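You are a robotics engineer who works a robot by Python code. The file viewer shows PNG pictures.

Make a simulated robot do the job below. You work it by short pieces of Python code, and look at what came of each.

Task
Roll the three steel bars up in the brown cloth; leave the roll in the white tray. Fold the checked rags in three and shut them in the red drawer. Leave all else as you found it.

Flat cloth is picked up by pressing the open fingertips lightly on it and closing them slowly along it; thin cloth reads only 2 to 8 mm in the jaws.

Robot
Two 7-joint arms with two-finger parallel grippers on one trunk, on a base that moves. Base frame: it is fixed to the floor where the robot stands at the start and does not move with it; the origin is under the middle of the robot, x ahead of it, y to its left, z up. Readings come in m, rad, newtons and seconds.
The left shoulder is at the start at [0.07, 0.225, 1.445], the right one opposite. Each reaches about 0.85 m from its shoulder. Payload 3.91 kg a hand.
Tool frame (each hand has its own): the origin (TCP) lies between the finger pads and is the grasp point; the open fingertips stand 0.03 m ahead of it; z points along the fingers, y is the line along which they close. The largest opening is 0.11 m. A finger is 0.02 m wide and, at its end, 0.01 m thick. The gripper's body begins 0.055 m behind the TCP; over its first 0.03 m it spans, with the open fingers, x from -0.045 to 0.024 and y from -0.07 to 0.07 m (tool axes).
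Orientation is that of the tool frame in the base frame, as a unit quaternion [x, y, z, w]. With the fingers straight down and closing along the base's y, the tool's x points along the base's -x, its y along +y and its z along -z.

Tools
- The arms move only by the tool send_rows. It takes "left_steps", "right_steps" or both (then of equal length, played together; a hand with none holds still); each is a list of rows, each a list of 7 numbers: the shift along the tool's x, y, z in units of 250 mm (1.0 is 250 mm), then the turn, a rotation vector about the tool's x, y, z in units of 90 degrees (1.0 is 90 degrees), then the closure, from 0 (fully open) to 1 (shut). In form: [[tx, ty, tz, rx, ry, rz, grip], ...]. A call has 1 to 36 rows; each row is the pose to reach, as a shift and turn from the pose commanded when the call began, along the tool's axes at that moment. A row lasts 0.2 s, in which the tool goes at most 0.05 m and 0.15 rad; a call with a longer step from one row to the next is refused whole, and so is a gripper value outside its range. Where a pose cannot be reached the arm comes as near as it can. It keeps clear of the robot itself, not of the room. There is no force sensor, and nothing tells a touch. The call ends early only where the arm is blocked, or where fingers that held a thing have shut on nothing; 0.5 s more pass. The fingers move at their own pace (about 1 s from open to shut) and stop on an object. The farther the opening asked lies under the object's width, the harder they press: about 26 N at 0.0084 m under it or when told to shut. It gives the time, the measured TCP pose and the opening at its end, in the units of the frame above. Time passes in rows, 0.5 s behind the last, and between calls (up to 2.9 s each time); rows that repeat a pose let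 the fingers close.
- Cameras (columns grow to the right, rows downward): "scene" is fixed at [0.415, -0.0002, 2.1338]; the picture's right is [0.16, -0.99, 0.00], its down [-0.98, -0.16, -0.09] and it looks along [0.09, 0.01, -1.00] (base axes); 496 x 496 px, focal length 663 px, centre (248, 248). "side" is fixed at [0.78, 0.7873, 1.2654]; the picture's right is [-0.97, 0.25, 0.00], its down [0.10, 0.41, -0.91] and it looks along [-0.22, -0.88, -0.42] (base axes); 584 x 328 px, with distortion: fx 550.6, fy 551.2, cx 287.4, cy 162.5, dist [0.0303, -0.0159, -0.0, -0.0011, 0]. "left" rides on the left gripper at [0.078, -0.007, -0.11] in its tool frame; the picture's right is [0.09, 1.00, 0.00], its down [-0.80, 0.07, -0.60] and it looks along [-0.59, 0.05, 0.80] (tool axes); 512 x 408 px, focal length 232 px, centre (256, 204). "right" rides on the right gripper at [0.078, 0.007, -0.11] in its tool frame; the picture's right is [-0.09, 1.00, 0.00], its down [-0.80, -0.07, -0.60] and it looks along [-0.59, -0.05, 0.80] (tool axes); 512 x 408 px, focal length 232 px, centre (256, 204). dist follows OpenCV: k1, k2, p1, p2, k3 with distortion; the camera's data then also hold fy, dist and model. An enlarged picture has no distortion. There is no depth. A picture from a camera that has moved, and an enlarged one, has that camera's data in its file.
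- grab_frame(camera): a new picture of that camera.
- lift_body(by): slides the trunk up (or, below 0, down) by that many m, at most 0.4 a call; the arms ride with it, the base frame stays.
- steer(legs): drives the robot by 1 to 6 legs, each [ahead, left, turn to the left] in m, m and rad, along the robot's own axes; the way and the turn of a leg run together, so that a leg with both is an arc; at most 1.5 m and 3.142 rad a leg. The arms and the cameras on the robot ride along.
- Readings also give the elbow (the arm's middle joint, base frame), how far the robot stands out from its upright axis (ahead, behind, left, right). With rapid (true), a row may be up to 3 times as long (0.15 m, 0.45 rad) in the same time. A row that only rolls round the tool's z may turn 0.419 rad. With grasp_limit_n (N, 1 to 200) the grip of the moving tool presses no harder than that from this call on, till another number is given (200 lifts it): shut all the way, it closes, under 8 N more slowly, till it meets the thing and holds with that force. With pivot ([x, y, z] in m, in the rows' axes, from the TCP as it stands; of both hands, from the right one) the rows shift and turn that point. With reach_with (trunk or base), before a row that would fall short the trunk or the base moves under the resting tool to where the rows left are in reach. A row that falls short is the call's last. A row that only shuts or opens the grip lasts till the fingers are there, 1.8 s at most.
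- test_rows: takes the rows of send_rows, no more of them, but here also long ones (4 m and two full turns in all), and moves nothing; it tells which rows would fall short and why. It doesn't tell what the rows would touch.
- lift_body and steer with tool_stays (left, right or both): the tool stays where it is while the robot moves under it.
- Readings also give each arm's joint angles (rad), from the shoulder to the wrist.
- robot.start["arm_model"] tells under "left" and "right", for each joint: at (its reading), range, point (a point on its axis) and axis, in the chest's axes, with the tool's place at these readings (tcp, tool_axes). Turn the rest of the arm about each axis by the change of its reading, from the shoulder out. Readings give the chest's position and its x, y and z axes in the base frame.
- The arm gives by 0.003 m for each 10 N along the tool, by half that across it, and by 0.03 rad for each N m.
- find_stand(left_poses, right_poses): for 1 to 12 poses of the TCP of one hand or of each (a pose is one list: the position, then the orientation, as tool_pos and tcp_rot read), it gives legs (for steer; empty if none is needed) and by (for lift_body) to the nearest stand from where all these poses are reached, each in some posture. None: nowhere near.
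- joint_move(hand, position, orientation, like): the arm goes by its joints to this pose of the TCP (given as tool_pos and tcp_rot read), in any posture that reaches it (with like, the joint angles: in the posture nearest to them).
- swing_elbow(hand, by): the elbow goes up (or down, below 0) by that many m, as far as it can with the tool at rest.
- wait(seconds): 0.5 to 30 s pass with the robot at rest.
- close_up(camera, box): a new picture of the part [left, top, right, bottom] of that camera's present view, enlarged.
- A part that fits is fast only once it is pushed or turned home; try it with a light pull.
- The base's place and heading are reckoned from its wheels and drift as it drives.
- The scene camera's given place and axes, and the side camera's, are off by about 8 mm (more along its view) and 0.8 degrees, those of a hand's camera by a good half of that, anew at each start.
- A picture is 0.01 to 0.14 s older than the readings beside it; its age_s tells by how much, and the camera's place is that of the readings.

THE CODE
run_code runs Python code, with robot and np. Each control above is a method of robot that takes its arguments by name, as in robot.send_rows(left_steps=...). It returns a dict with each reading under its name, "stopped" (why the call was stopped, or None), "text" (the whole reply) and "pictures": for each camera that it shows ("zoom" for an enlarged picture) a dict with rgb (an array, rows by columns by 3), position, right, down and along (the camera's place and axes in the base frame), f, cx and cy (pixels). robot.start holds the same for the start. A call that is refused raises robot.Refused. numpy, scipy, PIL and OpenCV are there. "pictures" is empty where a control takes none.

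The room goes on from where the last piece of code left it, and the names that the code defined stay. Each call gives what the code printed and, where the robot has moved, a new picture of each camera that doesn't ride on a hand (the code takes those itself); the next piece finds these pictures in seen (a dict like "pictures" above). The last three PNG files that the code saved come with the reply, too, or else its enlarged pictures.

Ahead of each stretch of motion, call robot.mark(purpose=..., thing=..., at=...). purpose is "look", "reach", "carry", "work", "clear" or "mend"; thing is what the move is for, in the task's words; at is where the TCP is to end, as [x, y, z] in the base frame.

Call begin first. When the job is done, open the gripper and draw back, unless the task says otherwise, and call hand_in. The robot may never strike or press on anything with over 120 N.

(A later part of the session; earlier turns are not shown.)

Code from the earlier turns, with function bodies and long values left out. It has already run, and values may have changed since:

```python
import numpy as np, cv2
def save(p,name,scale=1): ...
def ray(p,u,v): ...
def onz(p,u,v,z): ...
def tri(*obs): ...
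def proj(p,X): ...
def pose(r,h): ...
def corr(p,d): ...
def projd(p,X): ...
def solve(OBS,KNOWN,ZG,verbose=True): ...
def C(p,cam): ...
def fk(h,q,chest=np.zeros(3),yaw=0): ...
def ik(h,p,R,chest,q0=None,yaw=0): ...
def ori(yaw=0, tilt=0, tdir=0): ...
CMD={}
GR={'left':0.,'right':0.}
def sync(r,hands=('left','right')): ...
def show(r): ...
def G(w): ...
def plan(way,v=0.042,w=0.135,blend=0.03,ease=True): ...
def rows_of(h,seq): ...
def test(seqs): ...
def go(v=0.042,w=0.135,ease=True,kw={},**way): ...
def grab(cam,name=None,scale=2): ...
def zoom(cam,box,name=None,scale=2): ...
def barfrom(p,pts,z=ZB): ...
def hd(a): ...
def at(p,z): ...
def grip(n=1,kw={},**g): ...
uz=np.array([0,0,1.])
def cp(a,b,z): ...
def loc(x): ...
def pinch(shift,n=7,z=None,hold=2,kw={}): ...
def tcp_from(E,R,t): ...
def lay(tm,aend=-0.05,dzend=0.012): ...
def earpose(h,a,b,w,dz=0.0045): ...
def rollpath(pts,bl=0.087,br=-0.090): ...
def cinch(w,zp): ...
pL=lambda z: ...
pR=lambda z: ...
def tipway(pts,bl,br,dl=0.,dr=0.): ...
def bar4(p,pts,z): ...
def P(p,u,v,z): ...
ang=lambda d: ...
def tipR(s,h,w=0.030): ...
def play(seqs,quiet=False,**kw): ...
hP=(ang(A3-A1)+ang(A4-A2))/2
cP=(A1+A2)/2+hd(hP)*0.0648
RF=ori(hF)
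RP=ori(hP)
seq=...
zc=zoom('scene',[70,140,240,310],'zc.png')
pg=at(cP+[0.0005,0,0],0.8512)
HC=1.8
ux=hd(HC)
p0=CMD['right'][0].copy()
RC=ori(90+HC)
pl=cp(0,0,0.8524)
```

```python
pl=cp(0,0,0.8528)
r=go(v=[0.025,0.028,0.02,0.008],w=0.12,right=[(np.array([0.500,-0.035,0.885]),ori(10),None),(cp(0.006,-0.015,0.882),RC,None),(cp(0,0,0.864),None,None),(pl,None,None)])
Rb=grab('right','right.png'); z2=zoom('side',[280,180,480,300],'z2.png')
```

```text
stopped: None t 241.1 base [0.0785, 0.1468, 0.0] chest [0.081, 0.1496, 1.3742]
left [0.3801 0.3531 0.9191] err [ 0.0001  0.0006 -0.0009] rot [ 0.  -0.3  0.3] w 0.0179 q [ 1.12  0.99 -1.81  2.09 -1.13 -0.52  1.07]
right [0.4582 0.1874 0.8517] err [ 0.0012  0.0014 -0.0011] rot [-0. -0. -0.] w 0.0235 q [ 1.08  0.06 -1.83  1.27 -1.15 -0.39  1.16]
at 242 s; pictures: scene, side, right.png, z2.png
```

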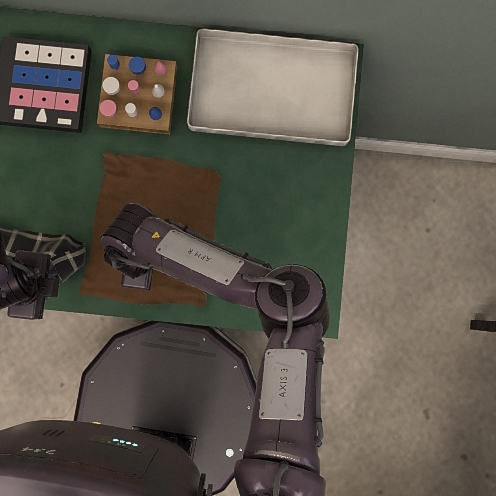

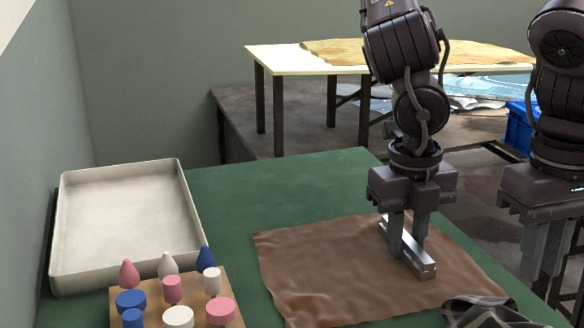

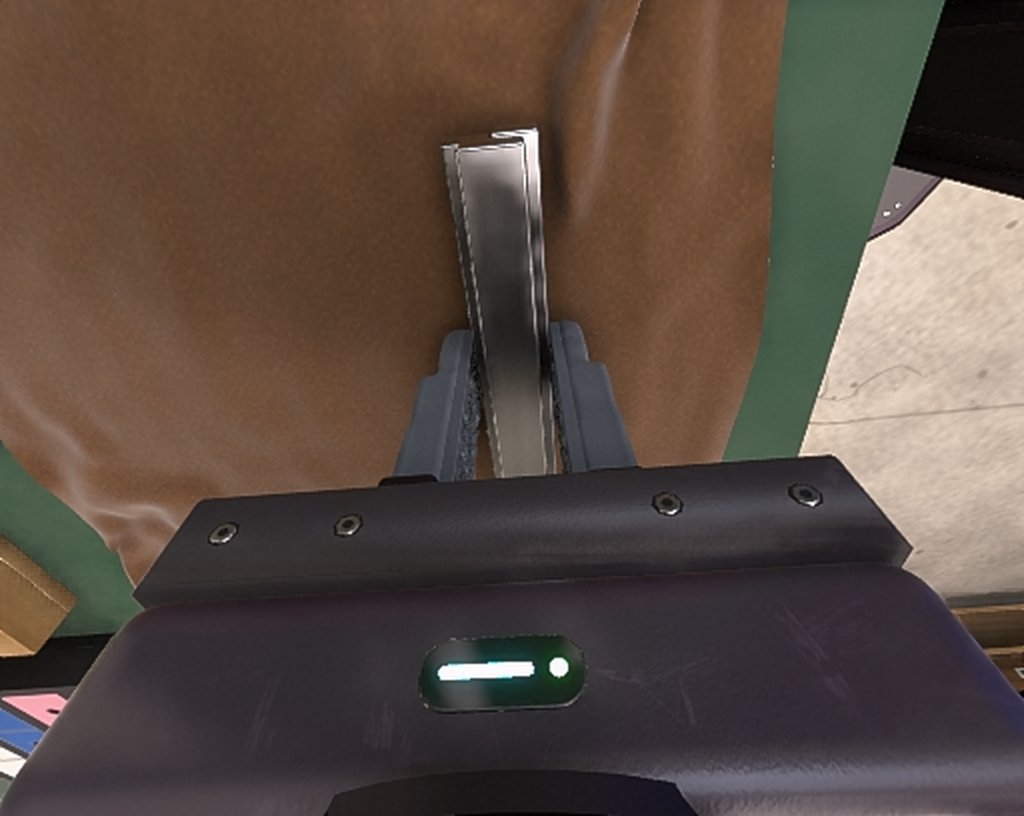

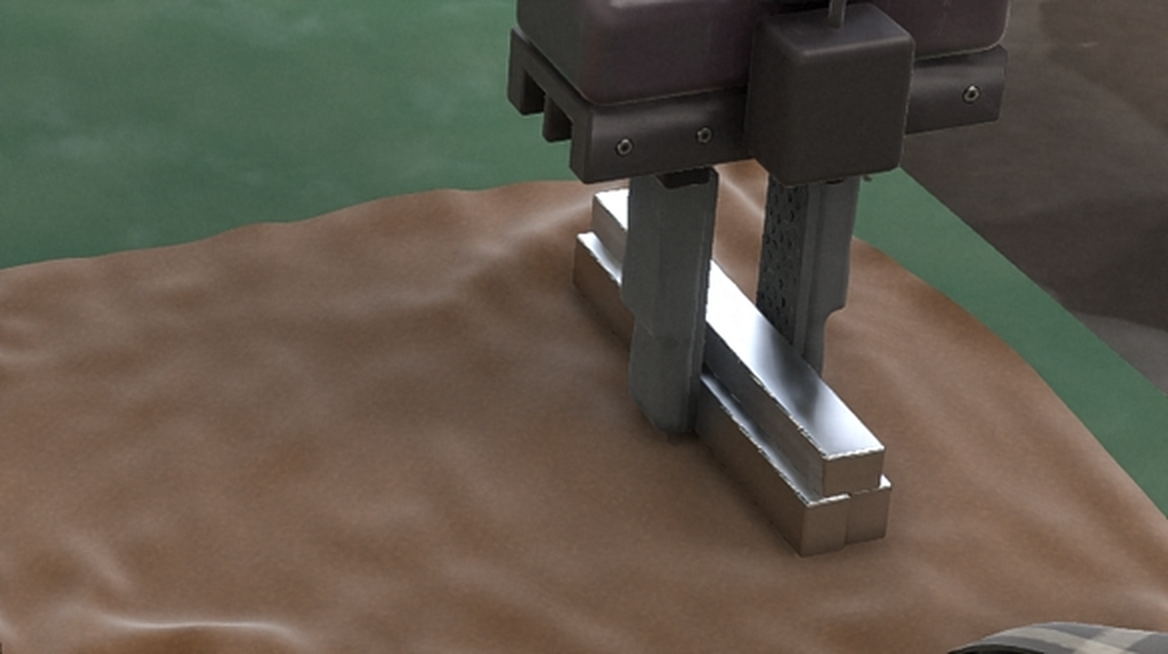

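```python
PK=np.array([0.458,0.1874,0.0])
for u,v in [(100,902),(170,915),(240,926),(620,955),(680,959),(740,968)]: print(loc(P(zc,u,v,0.821)).round(4))
p0=CMD['right'][0].copy(); RL=ori(-90+HC)
robot.mark(purpose='reach',thing='brown cloth',at=cp(-0.062,-0.092,0.878).tolist())
r=play({'right':[(p0,RC,G(0.032))]},quiet=True)
pl0=CMD['left'][0]
r=go(v=[0.025,0.02,0.035,0.02],right=[(at(p0,0.880),None,None),(cp(-0.004,-0.004,0.894),None,None),(cp(-0.058,-0.088,0.892),None,G(0.022)),(cp(-0.060,-0.092,0.880),None,None)],
     left=[(pl0+[0.002,-0.005,0],None,None),(pl0+[0.003,-0.012,0],None,None),(cp(-0.066,0.094,0.897),RL,G(0.022)),(cp(-0.068,0.092,0.880),None,None)])
Rb=grab('right','right.png'); Lb=grab('left','left.png')
```

```text
[-0.081   0.1084  0.821 ]
[-0.0822  0.0846  0.821 ]
[-0.0828  0.061   0.821 ]
[-0.0757 -0.0661  0.821 ]
[-0.0744 -0.0861  0.821 ]
[-0.0748 -0.1064  0.821 ]
stopped: None t 246.3 base [0.0785, 0.1468, 0.0] chest [0.0805, 0.1483, 1.3735]
left [0.3877 0.2776 0.8793] err [ 0.0006  0.0004 -0.0007] rot [ 0.1 -0.4  0.3] w 0.0209 q [ 1.04  0.69 -1.8   1.9  -1.13 -0.58  1.17]
right [0.4018 0.0942 0.8794] err [ 0.0009  0.0006 -0.0006] rot [-0.2 -0.  -0.2] w 0.0224 q [ 1.11  0.41 -1.85  1.75 -1.18 -0.5   1.27]
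at 246 s; pictures: scene, side, right.png, left.png
```

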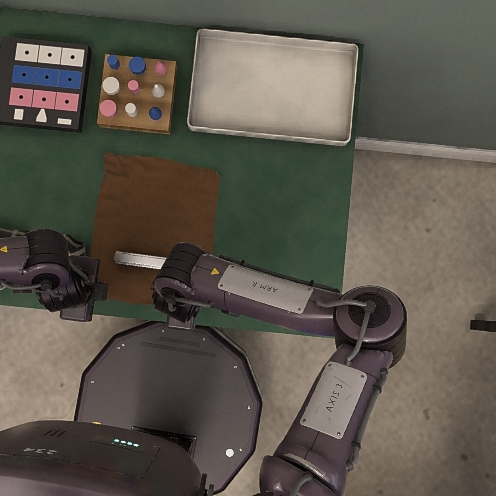

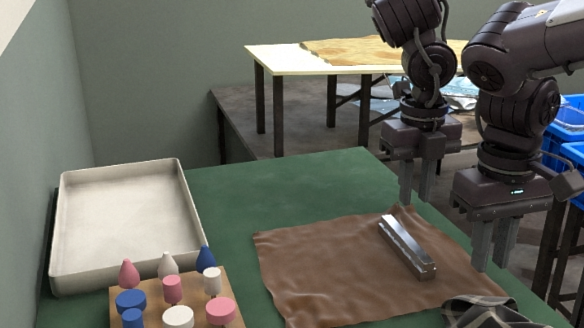

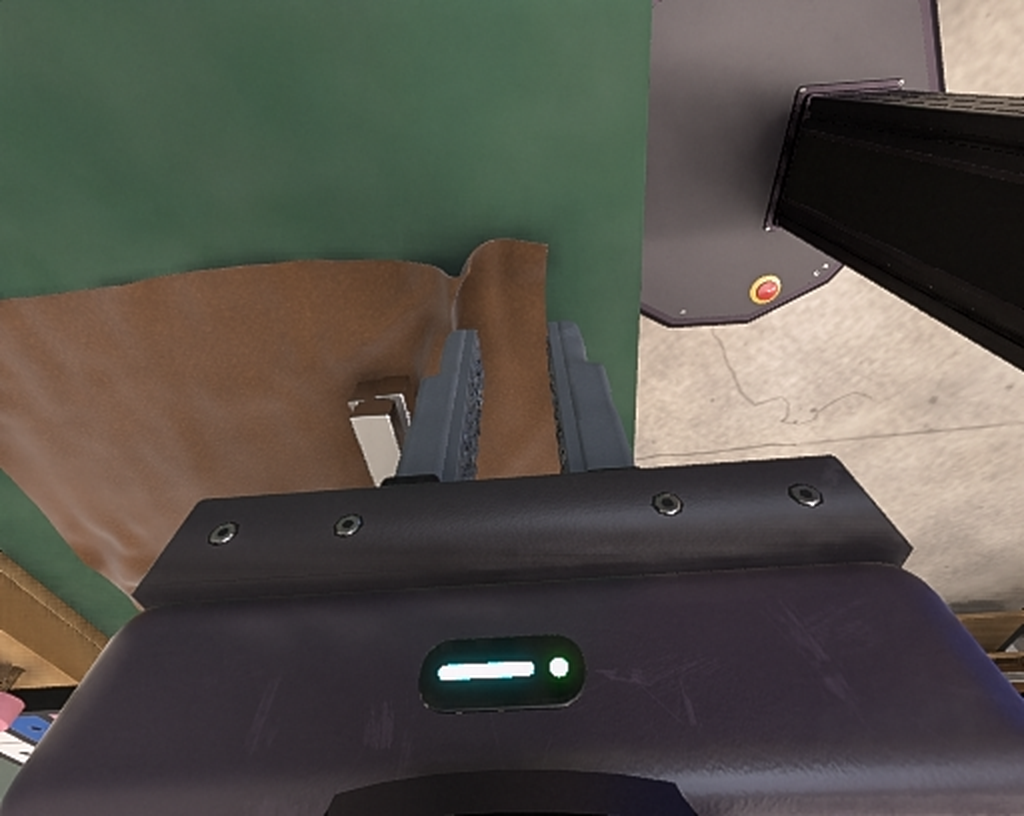

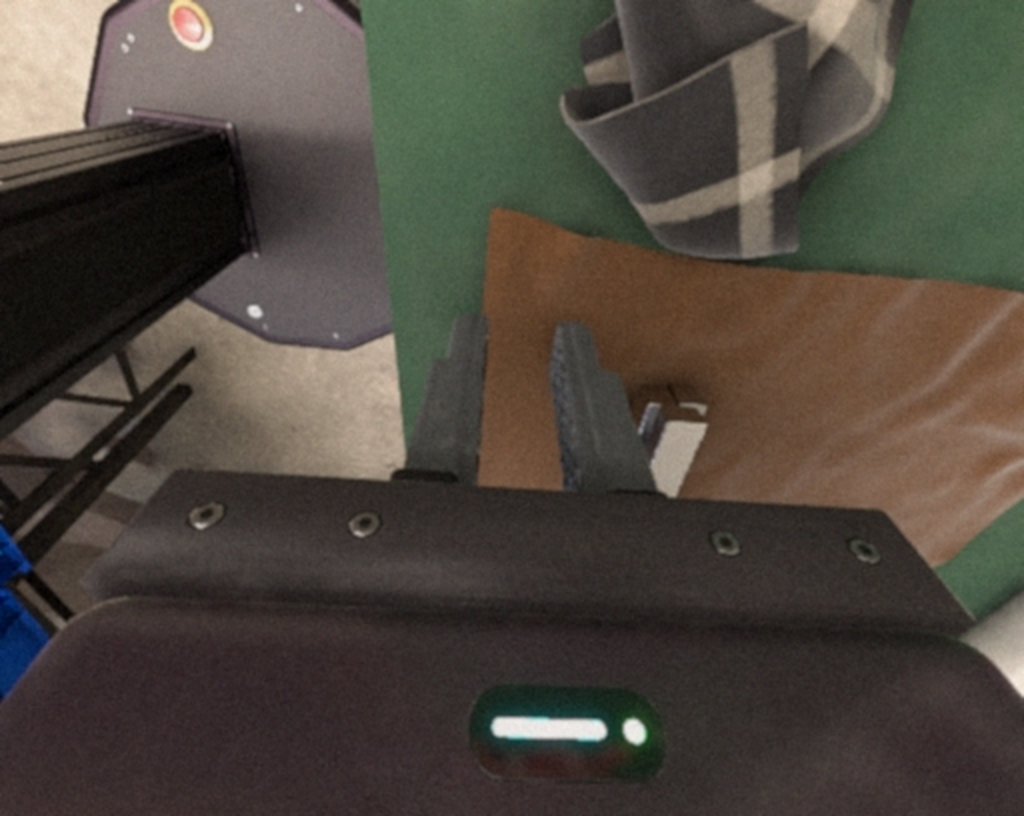

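```python
print('R edge',[loc(P(Rb,u,v,0.822)).round(4) for u,v in [(547,246),(546,290),(546,320)]])
print('R ridge',[loc(P(Rb,u,v,0.832)).round(4) for u,v in [(462,280),(455,310),(453,330)]])
print('L edge',[loc(P(Lb,u,v,0.822)).round(4) for u,v in [(492,209),(486,280),(484,310)]])
print('L side',[loc(P(Lb,u,v,0.822)).round(4) for u,v in [(590,236),(700,259),(850,273)]])
print('R side',[loc(P(Rb,u,v,0.822)).round(4) for u,v in [(400,260),(290,261),(100,288)]])
print('bar top ends',loc(P(Lb,665,420,0.8485)).round(4),loc(P(Lb,706,423,0.8485)).round(4),loc(P(Rb,351,417,0.8485)).round(4),loc(P(Rb,391,413,0.8485)).round(4))
```

```text
R edge [array([-0.074 , -0.1174,  0.822 ]), array([-0.0728, -0.1009,  0.822 ]), array([-0.0722, -0.0886,  0.822 ])]
R ridge [array([-0.0433, -0.1116,  0.832 ]), array([-0.0389, -0.1006,  0.832 ]), array([-0.0368, -0.0927,  0.832 ])]
L edge [array([-0.0797,  0.1264,  0.822 ]), array([-0.0803,  0.1022,  0.822 ]), array([-0.0803,  0.0906,  0.822 ])]
L side [array([-0.0462,  0.1208,  0.822 ]), array([-0.0064,  0.1166,  0.822 ]), array([0.0485, 0.1166, 0.822 ])]
R side [array([-0.0206, -0.1174,  0.822 ]), array([ 0.0194, -0.1209,  0.822 ]), array([ 0.0944, -0.1178,  0.822 ])]
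bar top ends [-0.0111  0.0654  0.8485] [0.0045 0.0653 0.8485] [ 0.0053 -0.0681  0.8485] [-0.0104 -0.0685  0.8485]
at 246 s; pictures: none, as the robot has not moved
```

```python
aL=-0.080+0.0025+0.009-0.0006; aR=-0.0724+0.0025+0.009-0.0009
robot.mark(purpose='reach',thing='brown cloth',at=cp(aR,-0.094,0.849).tolist())
r=go(v=[0.02,0.008],right=[(cp(aR,-0.094,0.858),None,G(0.0185)),(cp(aR,-0.094,0.8492),None,None)],left=[(cp(aL,0.092,0.858),None,G(0.0185)),(cp(aL,0.092,0.8492),None,None)])
r=pinch({'left':ux*0.009,'right':ux*0.009},n=5,hold=2)
Rb=grab('right','right.png'); Lb=grab('left','left.png')
```

```text
stopped: None t 248.0 base [0.0785, 0.1468, 0.0] chest [0.0793, 0.1483, 1.3744]
left [0.387  0.2779 0.8512] err [0.001  0.0007 0.002 ] rot [ 0.2 -0.2  0.1] w 0.0179 q [ 1.    0.66 -1.84  1.82 -1.04 -0.58  1.1 ]
right [0.4    0.0923 0.8507] err [0.0008 0.0008 0.0015] rot [-0.1 -0.4 -0. ] w 0.0185 q [ 1.06  0.39 -1.88  1.68 -1.09 -0.53  1.2 ]
stopped: None t 250.2 base [0.0785, 0.1467, 0.0] chest [0.0777, 0.148, 1.3745]
left [0.3929 0.277  0.8511] err [-0.0021 -0.0005  0.0019] rot [-0.1  0.2 -0.1] w 0.0009 q [ 1.01  0.65 -1.83  1.79 -1.04 -0.55  1.08]
right [0.4073 0.093  0.8507] err [-0.0009  0.0012  0.0015] rot [-0.   0.2  0.1] w 0.0 q [ 1.08  0.38 -1.89  1.65 -1.09 -0.49  1.18]
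at 250 s; pictures: scene, side, right.png, left.png
```

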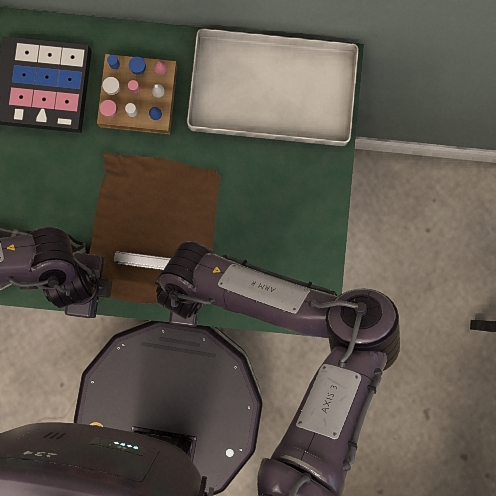

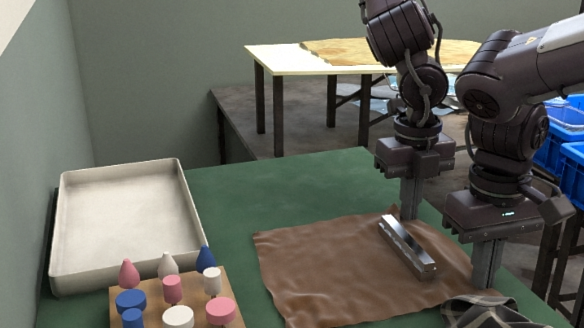

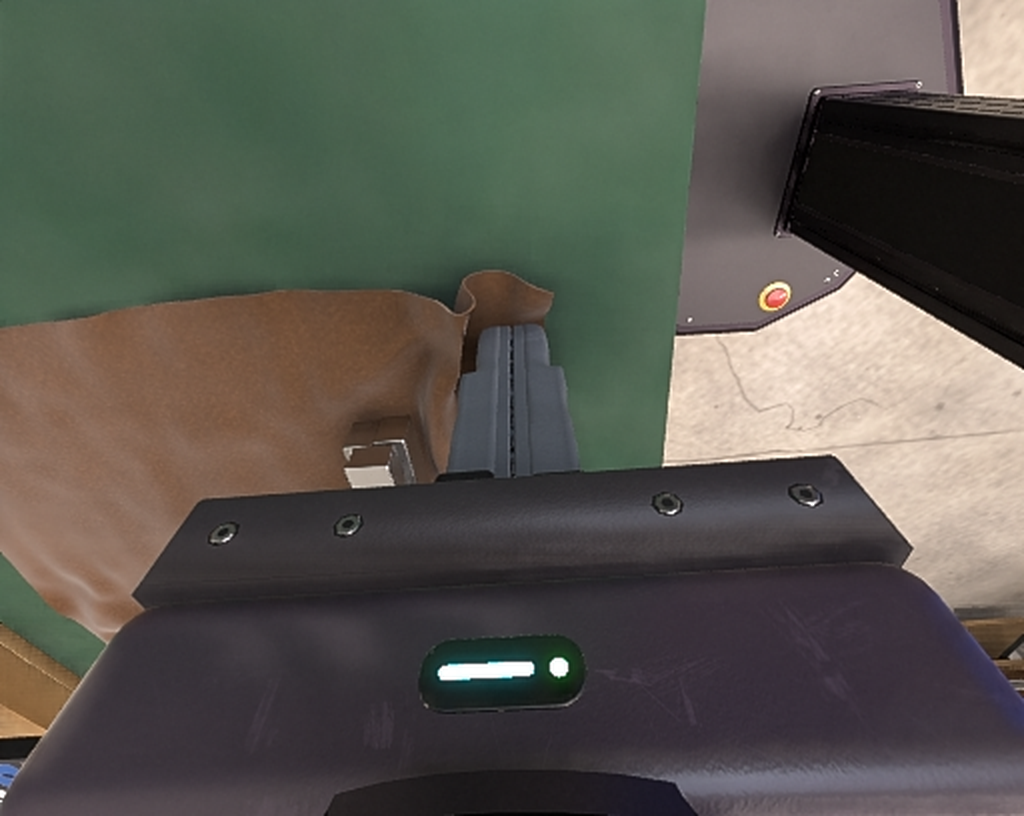

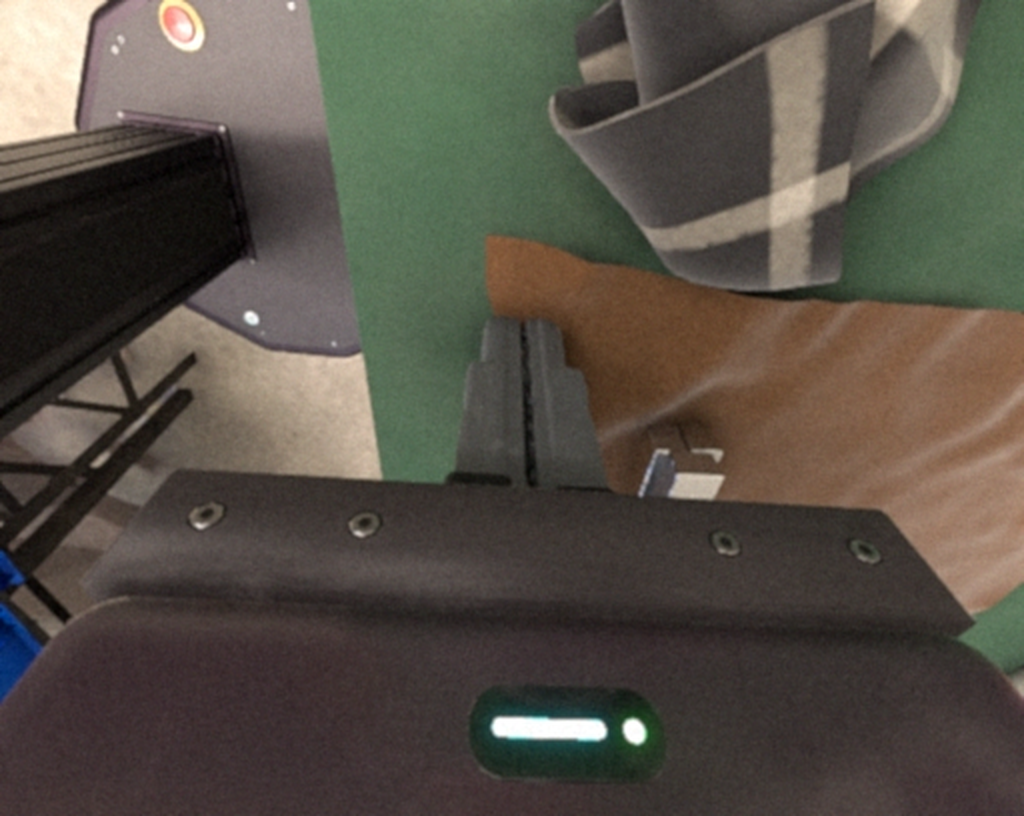

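```python
z1=zoom('right',[205,115,305,195],'z1.png'); z3=zoom('left',[210,105,310,185],'z3.png'); z2=zoom('side',[370,190,530,300],'z2.png')
```

```text
at 250 s; pictures: z1.png, z3.png, z2.png
```

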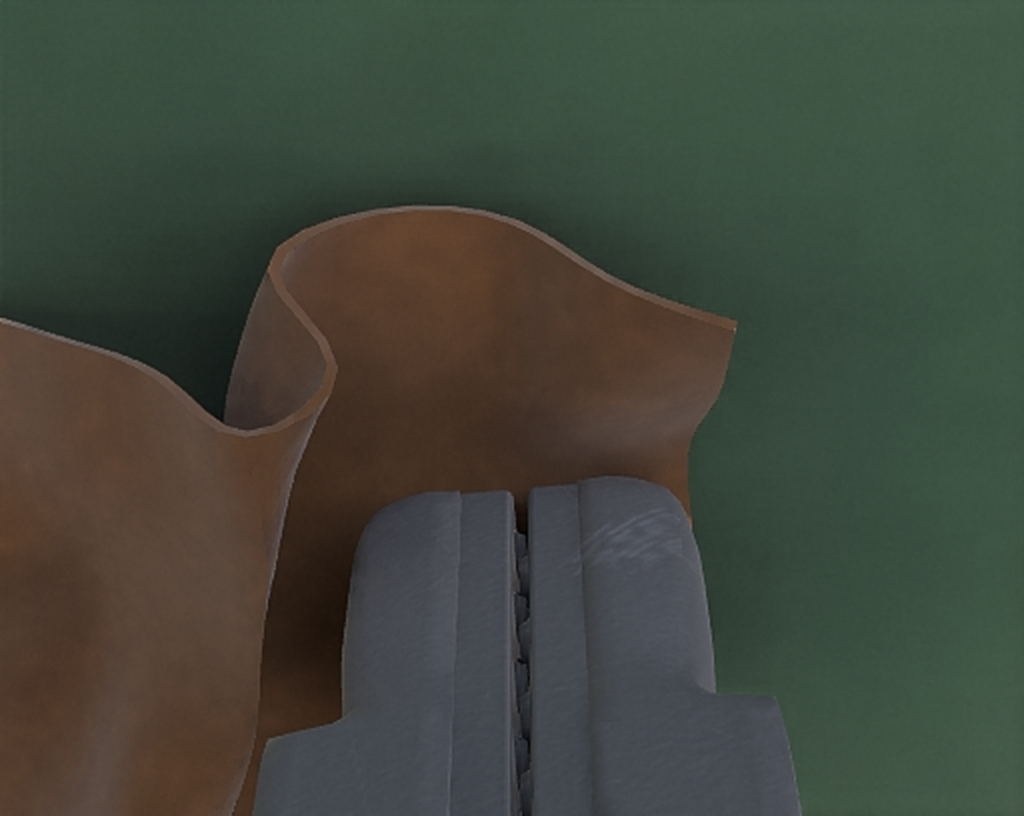

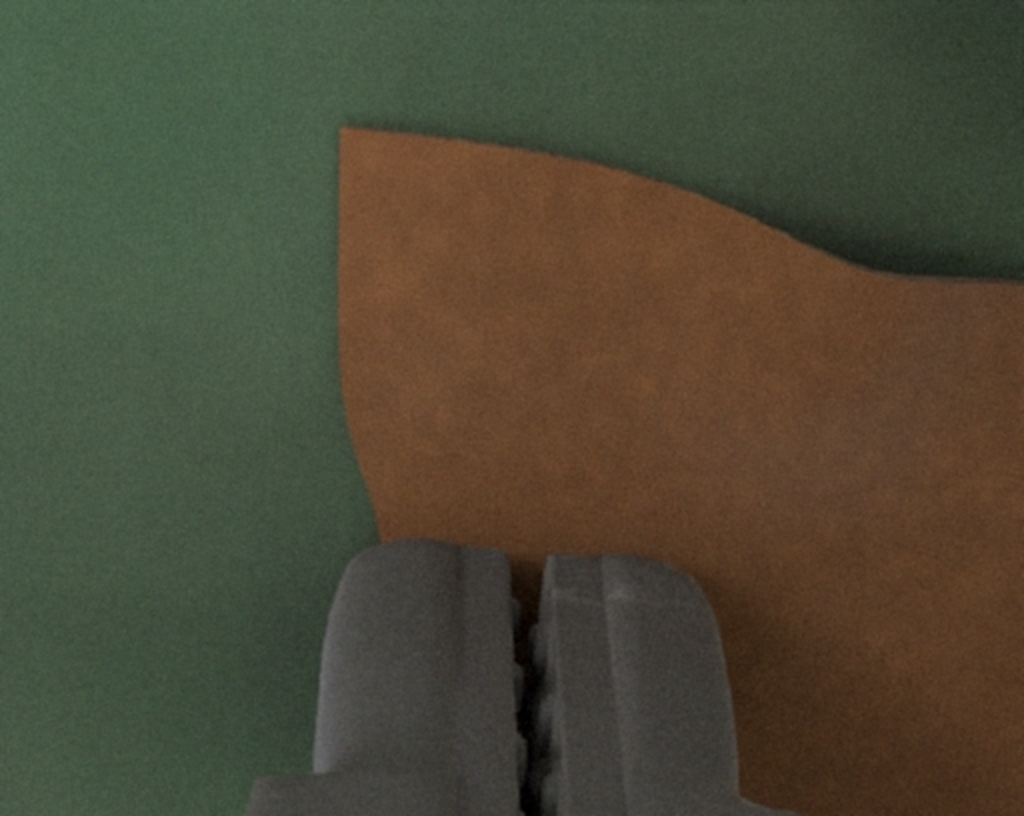

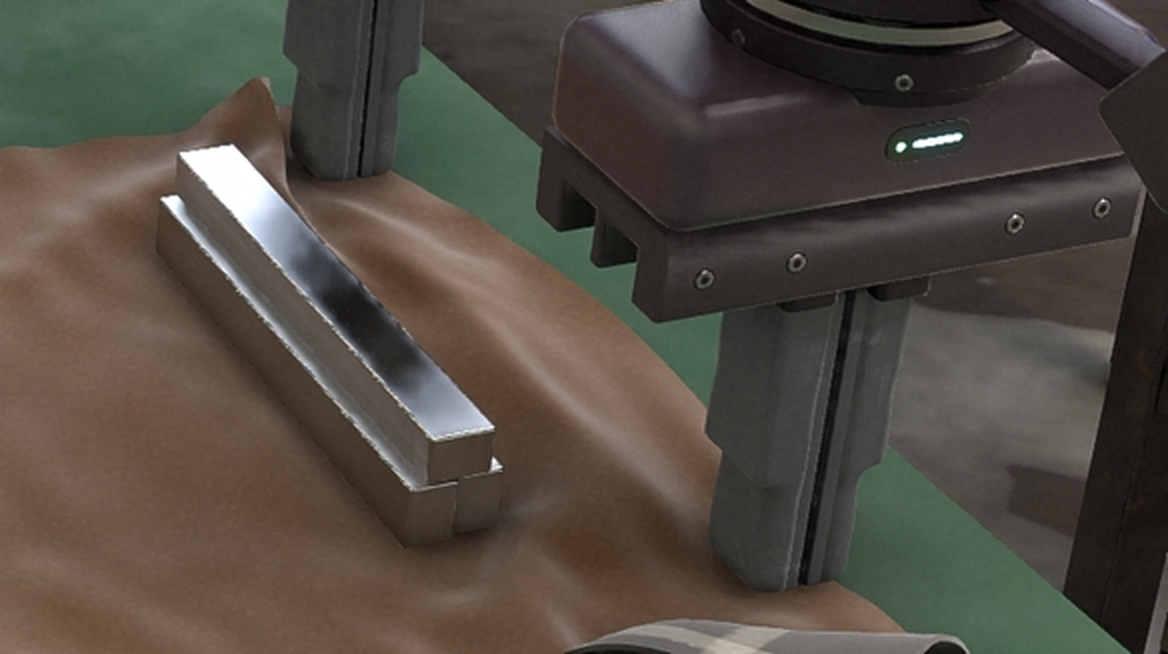

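```python
pl0=CMD['left'][0].copy(); pr0=CMD['right'][0].copy()
robot.mark(purpose='mend',thing='brown cloth',at=cp(-0.063,-0.094,0.858).tolist())
def both(ls,rs): return {'left':ls,'right':rs}
ls=[(pl0-ux*d+uz*dz,RL,g) for d,dz,g in [(0.004,0.0008,1),(0.009,0.0008,1),(0.012,0.001,1),(0.012,0.006,1),(0.008,0.010,G(0.015)),(0.003,0.010,G(0.030))]]
rs=[(pr0-ux*d+uz*dz,RC,g) for d,dz,g in [(0.006,0.0008,1),(0.013,0.0008,1),(0.018,0.001,1),(0.018,0.006,1),(0.014,0.010,G(0.015)),(0.010,0.010,G(0.030))]]
r=play(both(ls,rs))
z1=zoom('right',[180,105,330,215],'z1.png'); z3=zoom('left',[190,100,340,210],'z3.png'); z2=zoom('side',[370,190,530,300],'z2.png')
```

```text
stopped: None t 251.9 base [0.0785, 0.1468, 0.0] chest [0.0803, 0.1482, 1.3744]
left [0.3925 0.2775 0.8586] err [ 0.0005  0.0001 -0.0006] rot [ 0.  -0.3  0.1] w 0.0304 q [ 1.02  0.67 -1.83  1.83 -1.06 -0.57  1.1 ]
right [0.3987 0.0919 0.859 ] err [ 0.0005  0.0004 -0.0002] rot [-0.1 -0.2 -0. ] w 0.0299 q [ 1.08  0.4  -1.88  1.7  -1.12 -0.52  1.22]
at 252 s; pictures: scene, side, z1.png, z3.png, z2.png
```

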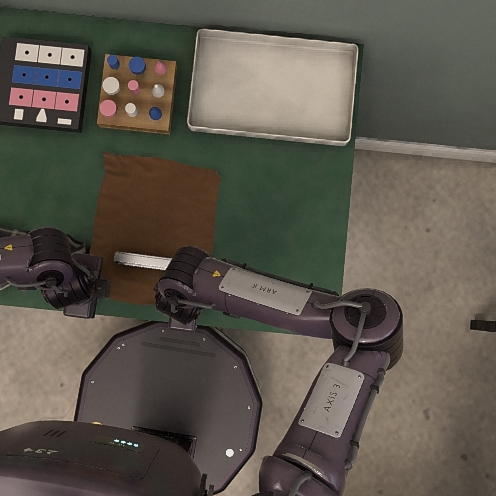

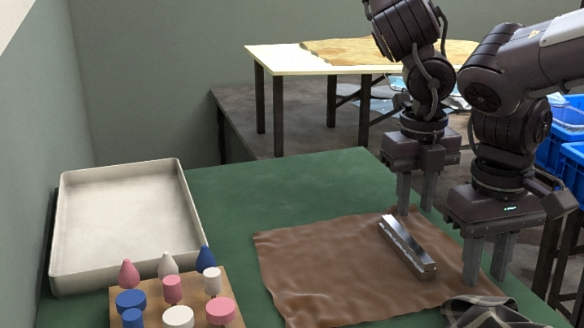

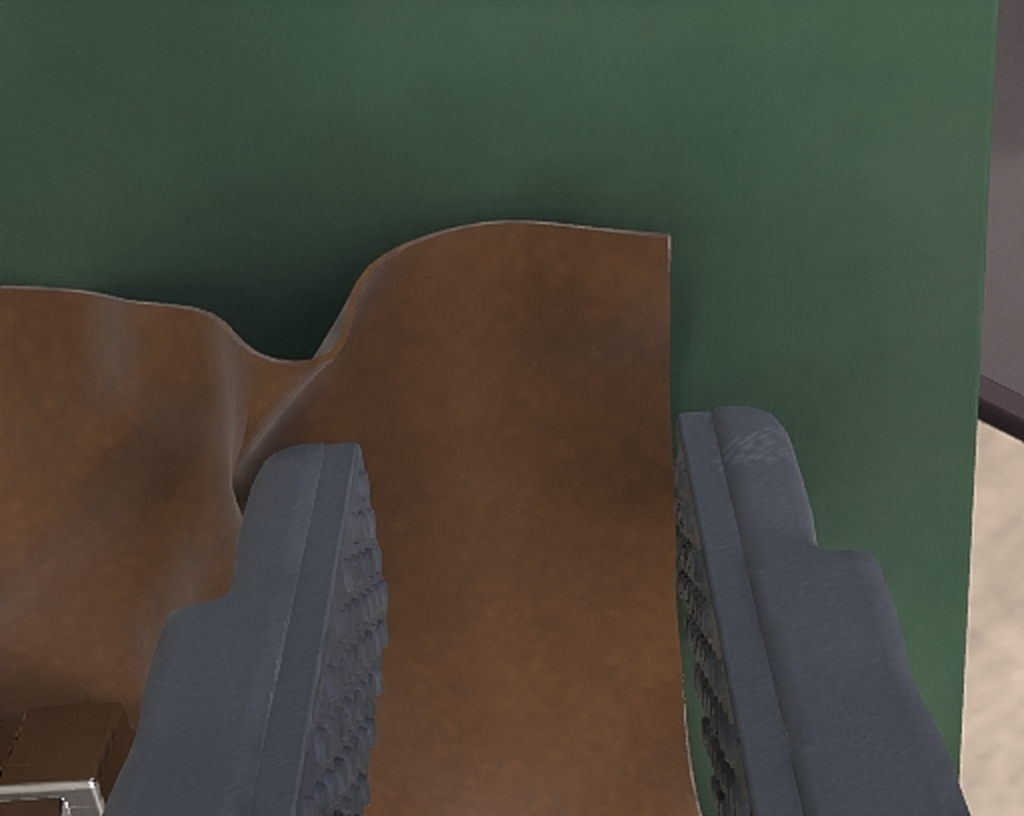

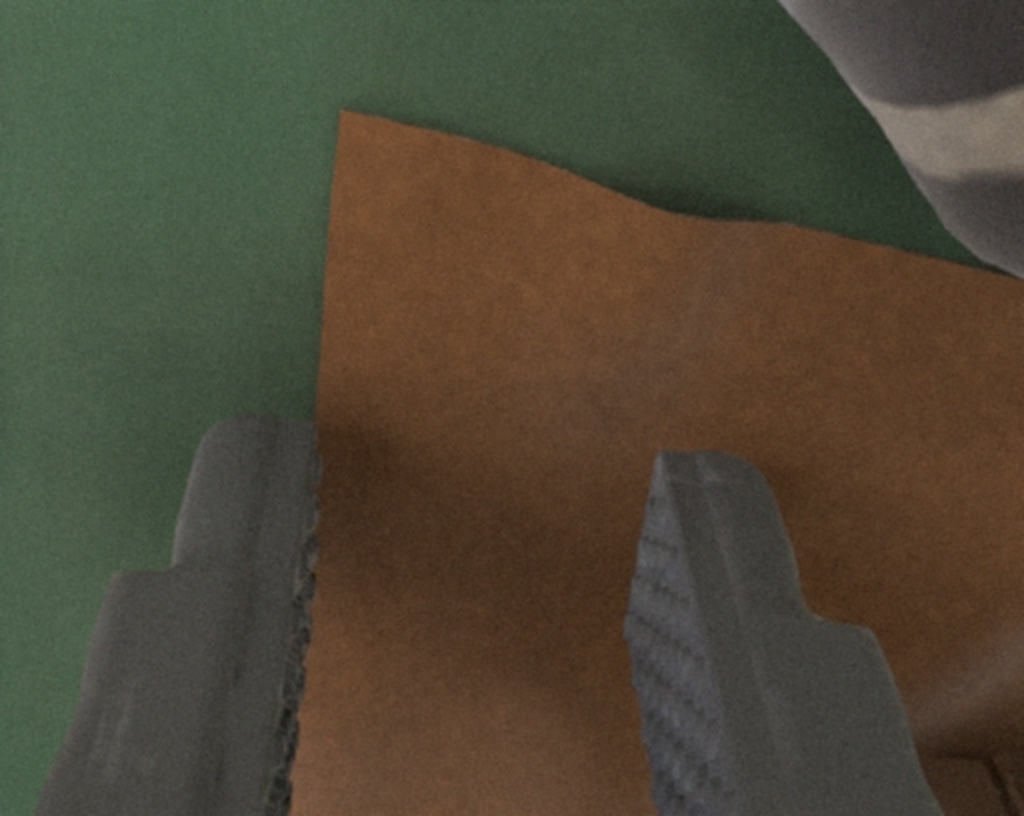

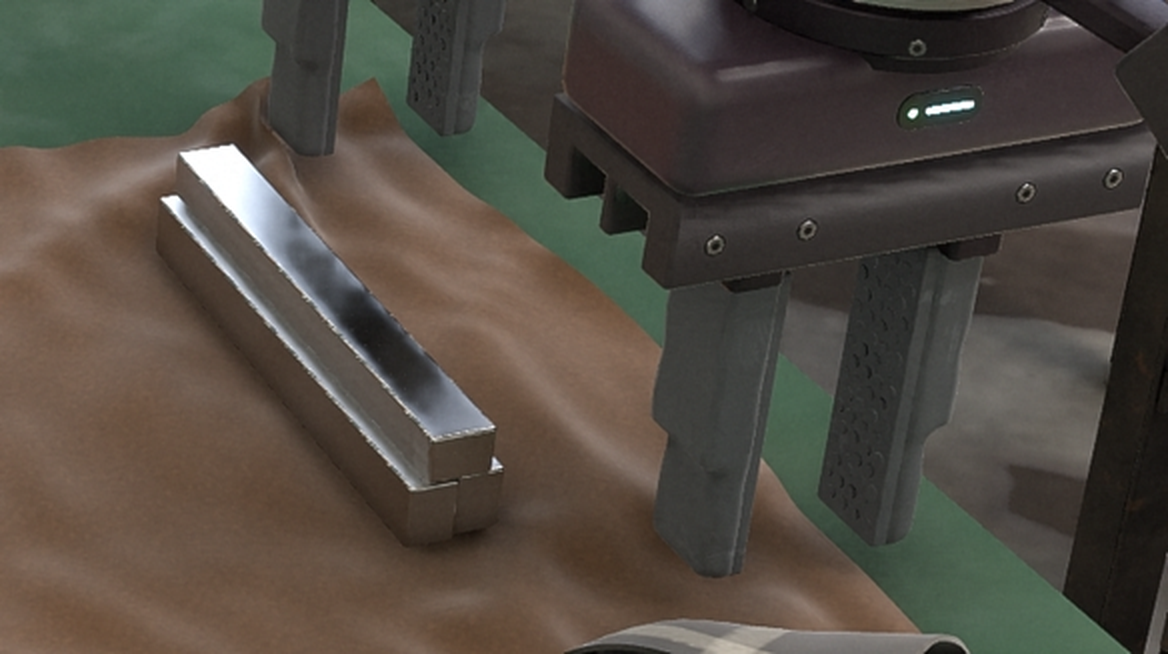

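```python
eR=loc(P(z1,673,520,0.8215)); eL=loc(P(z3,315,480,0.8215)); print(eR,eL)
aL=eL[0]+0.004+0.014-0.0006; aR=eR[0]+0.004+0.014-0.0007
robot.mark(purpose='reach',thing='brown cloth',at=cp(aR,-0.094,0.8485).tolist())
g=G(0.028)
r=play(both([(cp(aL,0.092,z),RL,g) for z in (0.857,0.852,0.8485)],[(cp(aR,-0.094,z),RC,g) for z in (0.857,0.852,0.8483)]))
def pinch2(shift,n=8,hold=2,lag=1.2):
    seqs={}
    for h,dv in shift.items():
        p0,R0_=CMD[h]; g0=GR[h]; sq=[]
        for i in range(1,n+1+hold):
            f=min(i/n,1); fm=min(max(i-lag,0)/n,1)
            sq.append((p0+np.array(dv)*fm,R0_,g0+(1-g0)*f))
        seqs[h]=sq
    return play(seqs)
r=pinch2({'left':ux*0.013,'right':ux*0.013},n=7,hold=2)
z1=zoom('right',[180,105,330,215],'z1.png'); z3=zoom('left',[190,100,340,210],'z3.png'); z2=zoom('side',[370,190,530,300],'z2.png')
```

```text
[-0.0778 -0.0871  0.8215] [-0.0788  0.0917  0.8215]
stopped: None t 252.7 base [0.0785, 0.1468, 0.0] chest [0.079, 0.1479, 1.3749]
left [0.3941 0.2779 0.8511] err [0.0003 0.0005 0.0026] rot [ 0.  -0.2  0.1] w 0.0274 q [ 1.    0.66 -1.83  1.8  -1.04 -0.57  1.08]
right [0.4016 0.0919 0.8507] err [0.0011 0.0004 0.0024] rot [-0.1 -0.2 -0. ] w 0.0269 q [ 1.06  0.39 -1.88  1.67 -1.09 -0.52  1.19]
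stopped: None t 255.2 base [0.0785, 0.1468, 0.0] chest [0.0764, 0.148, 1.3745]
left [0.4031 0.277  0.8511] err [-0.0037 -0.0008  0.0026] rot [-0.1  0.2 -0. ] w 0.0017 q [ 1.01  0.64 -1.82  1.76 -1.05 -0.54  1.06]
right [0.4109 0.0928 0.8507] err [-0.0025  0.0008  0.0024] rot [-0.1  0.4  0.1] w 0.0017 q [ 1.07  0.38 -1.87  1.63 -1.09 -0.48  1.16]
at 255 s; pictures: scene, side, z1.png, z3.png, z2.png
```

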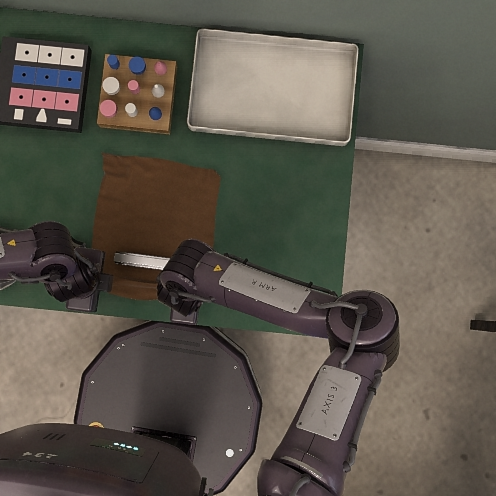

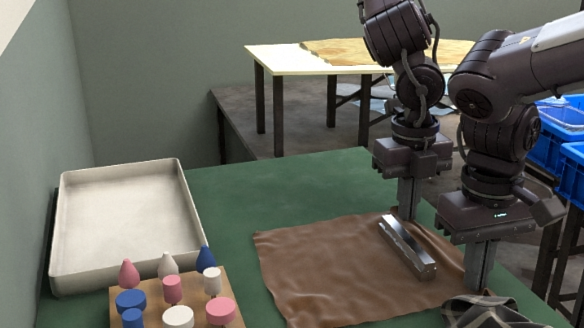

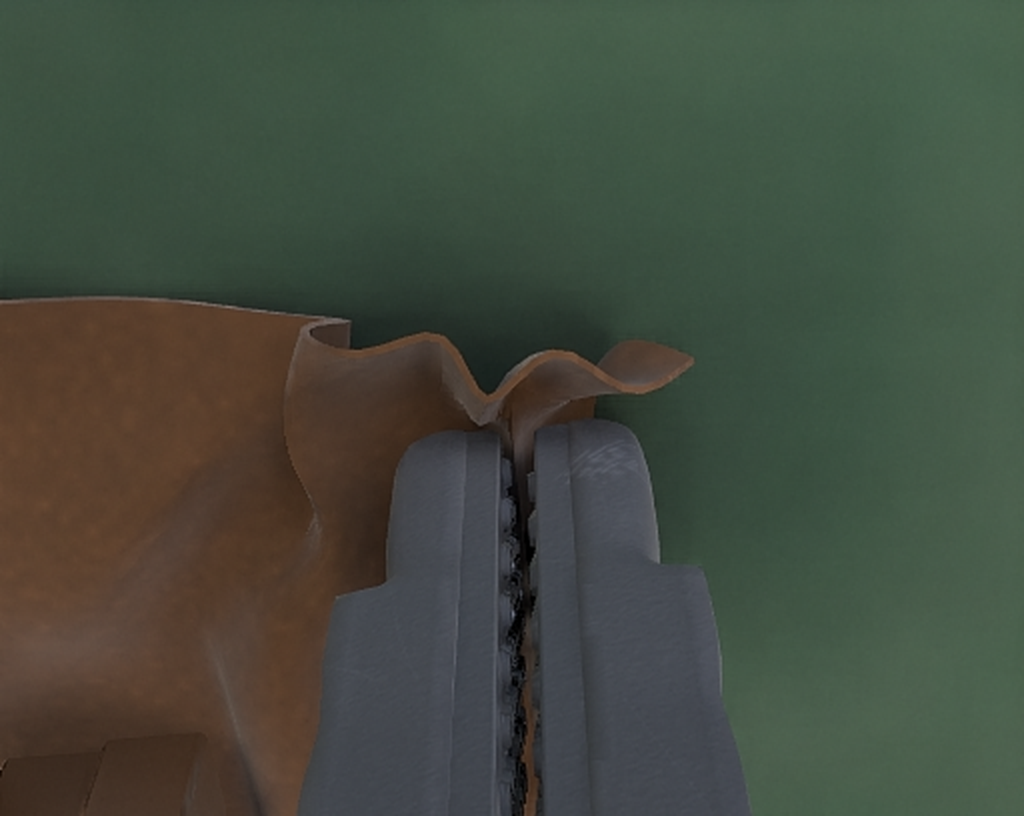

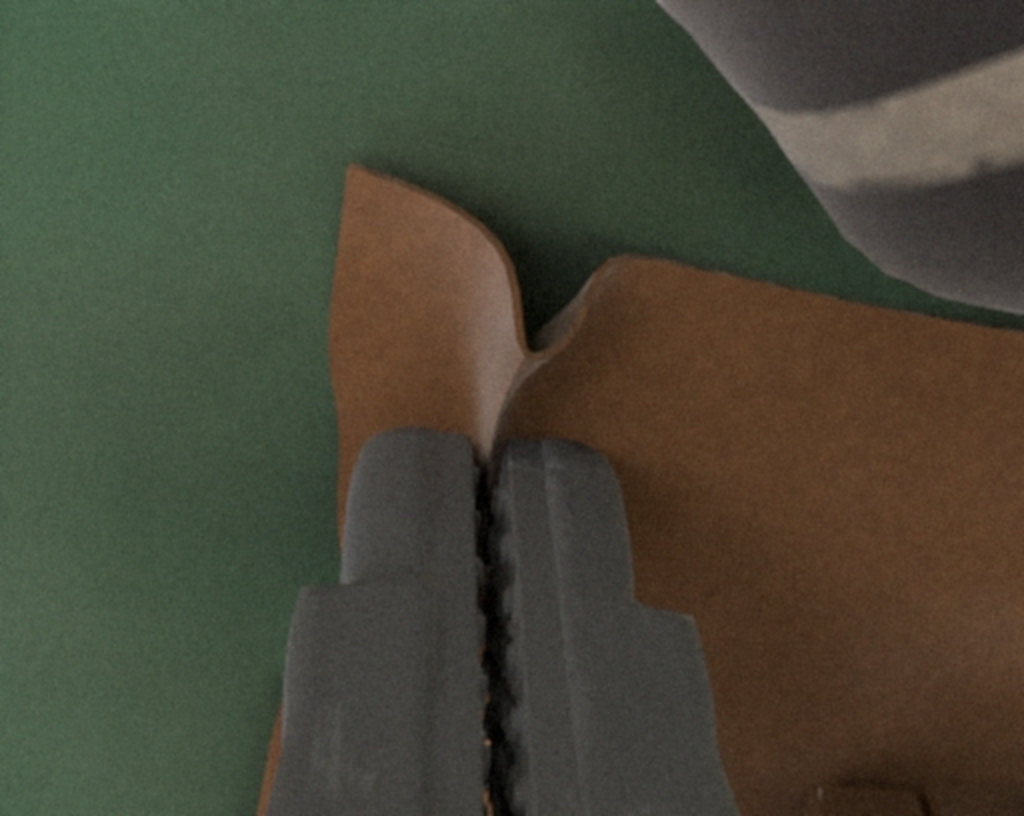

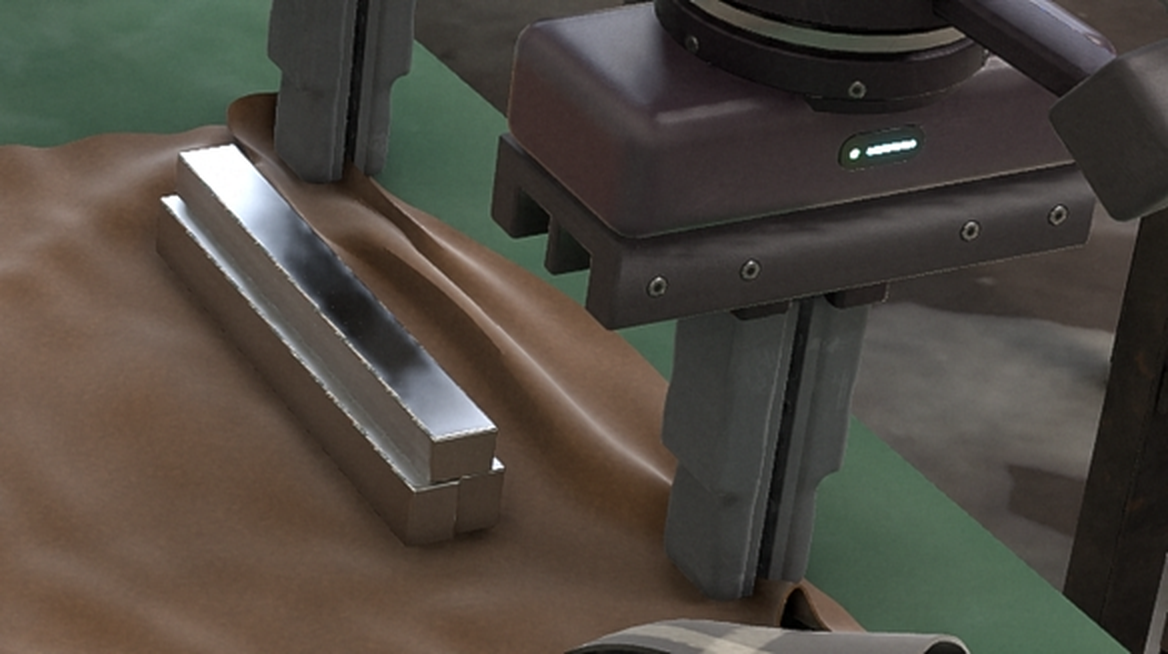

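```python
way=rollpath([(-0.050,0.012,0,0),(-0.040,0.028,6,0),(-0.024,0.037,14,0),(-0.008,0.037,22,0.001),(0.002,0.032,28,0.002)],bl=0.0915,br=-0.0935)
sq=plan(way,v=0.016,w=0.1); t=test(sq)
if 'every row' in t['text']:
    robot.mark(purpose='work',thing='brown cloth',at=sq['right'][-1][0].tolist())
    r=play(sq)
    Rb=grab('right','right.png'); Lb=grab('left','left.png'); z2=zoom('side',[350,180,510,290],'z2.png')
```

```text
8 rows: every row is in reach
stopped: None t 257.3 base [0.0785, 0.1468, 0.0] chest [0.0818, 0.1483, 1.3744]
left [0.4716 0.2777 0.8796] err [0.0003 0.0003 0.0001] rot [ 0.2 -0.5  0.2] w 0.0017 q [ 1.24  0.33 -1.95  1.18 -1.31  0.26  0.89]
right [0.4782 0.0971 0.8803] err [0.0012 0.0006 0.0008] rot [ 0.1 -0.3 -0.1] w 0.0017 q [ 1.25  0.07 -2.01  0.99 -1.3   0.36  0.91]
at 259 s; pictures: scene, side, right.png, left.png, z2.png
```

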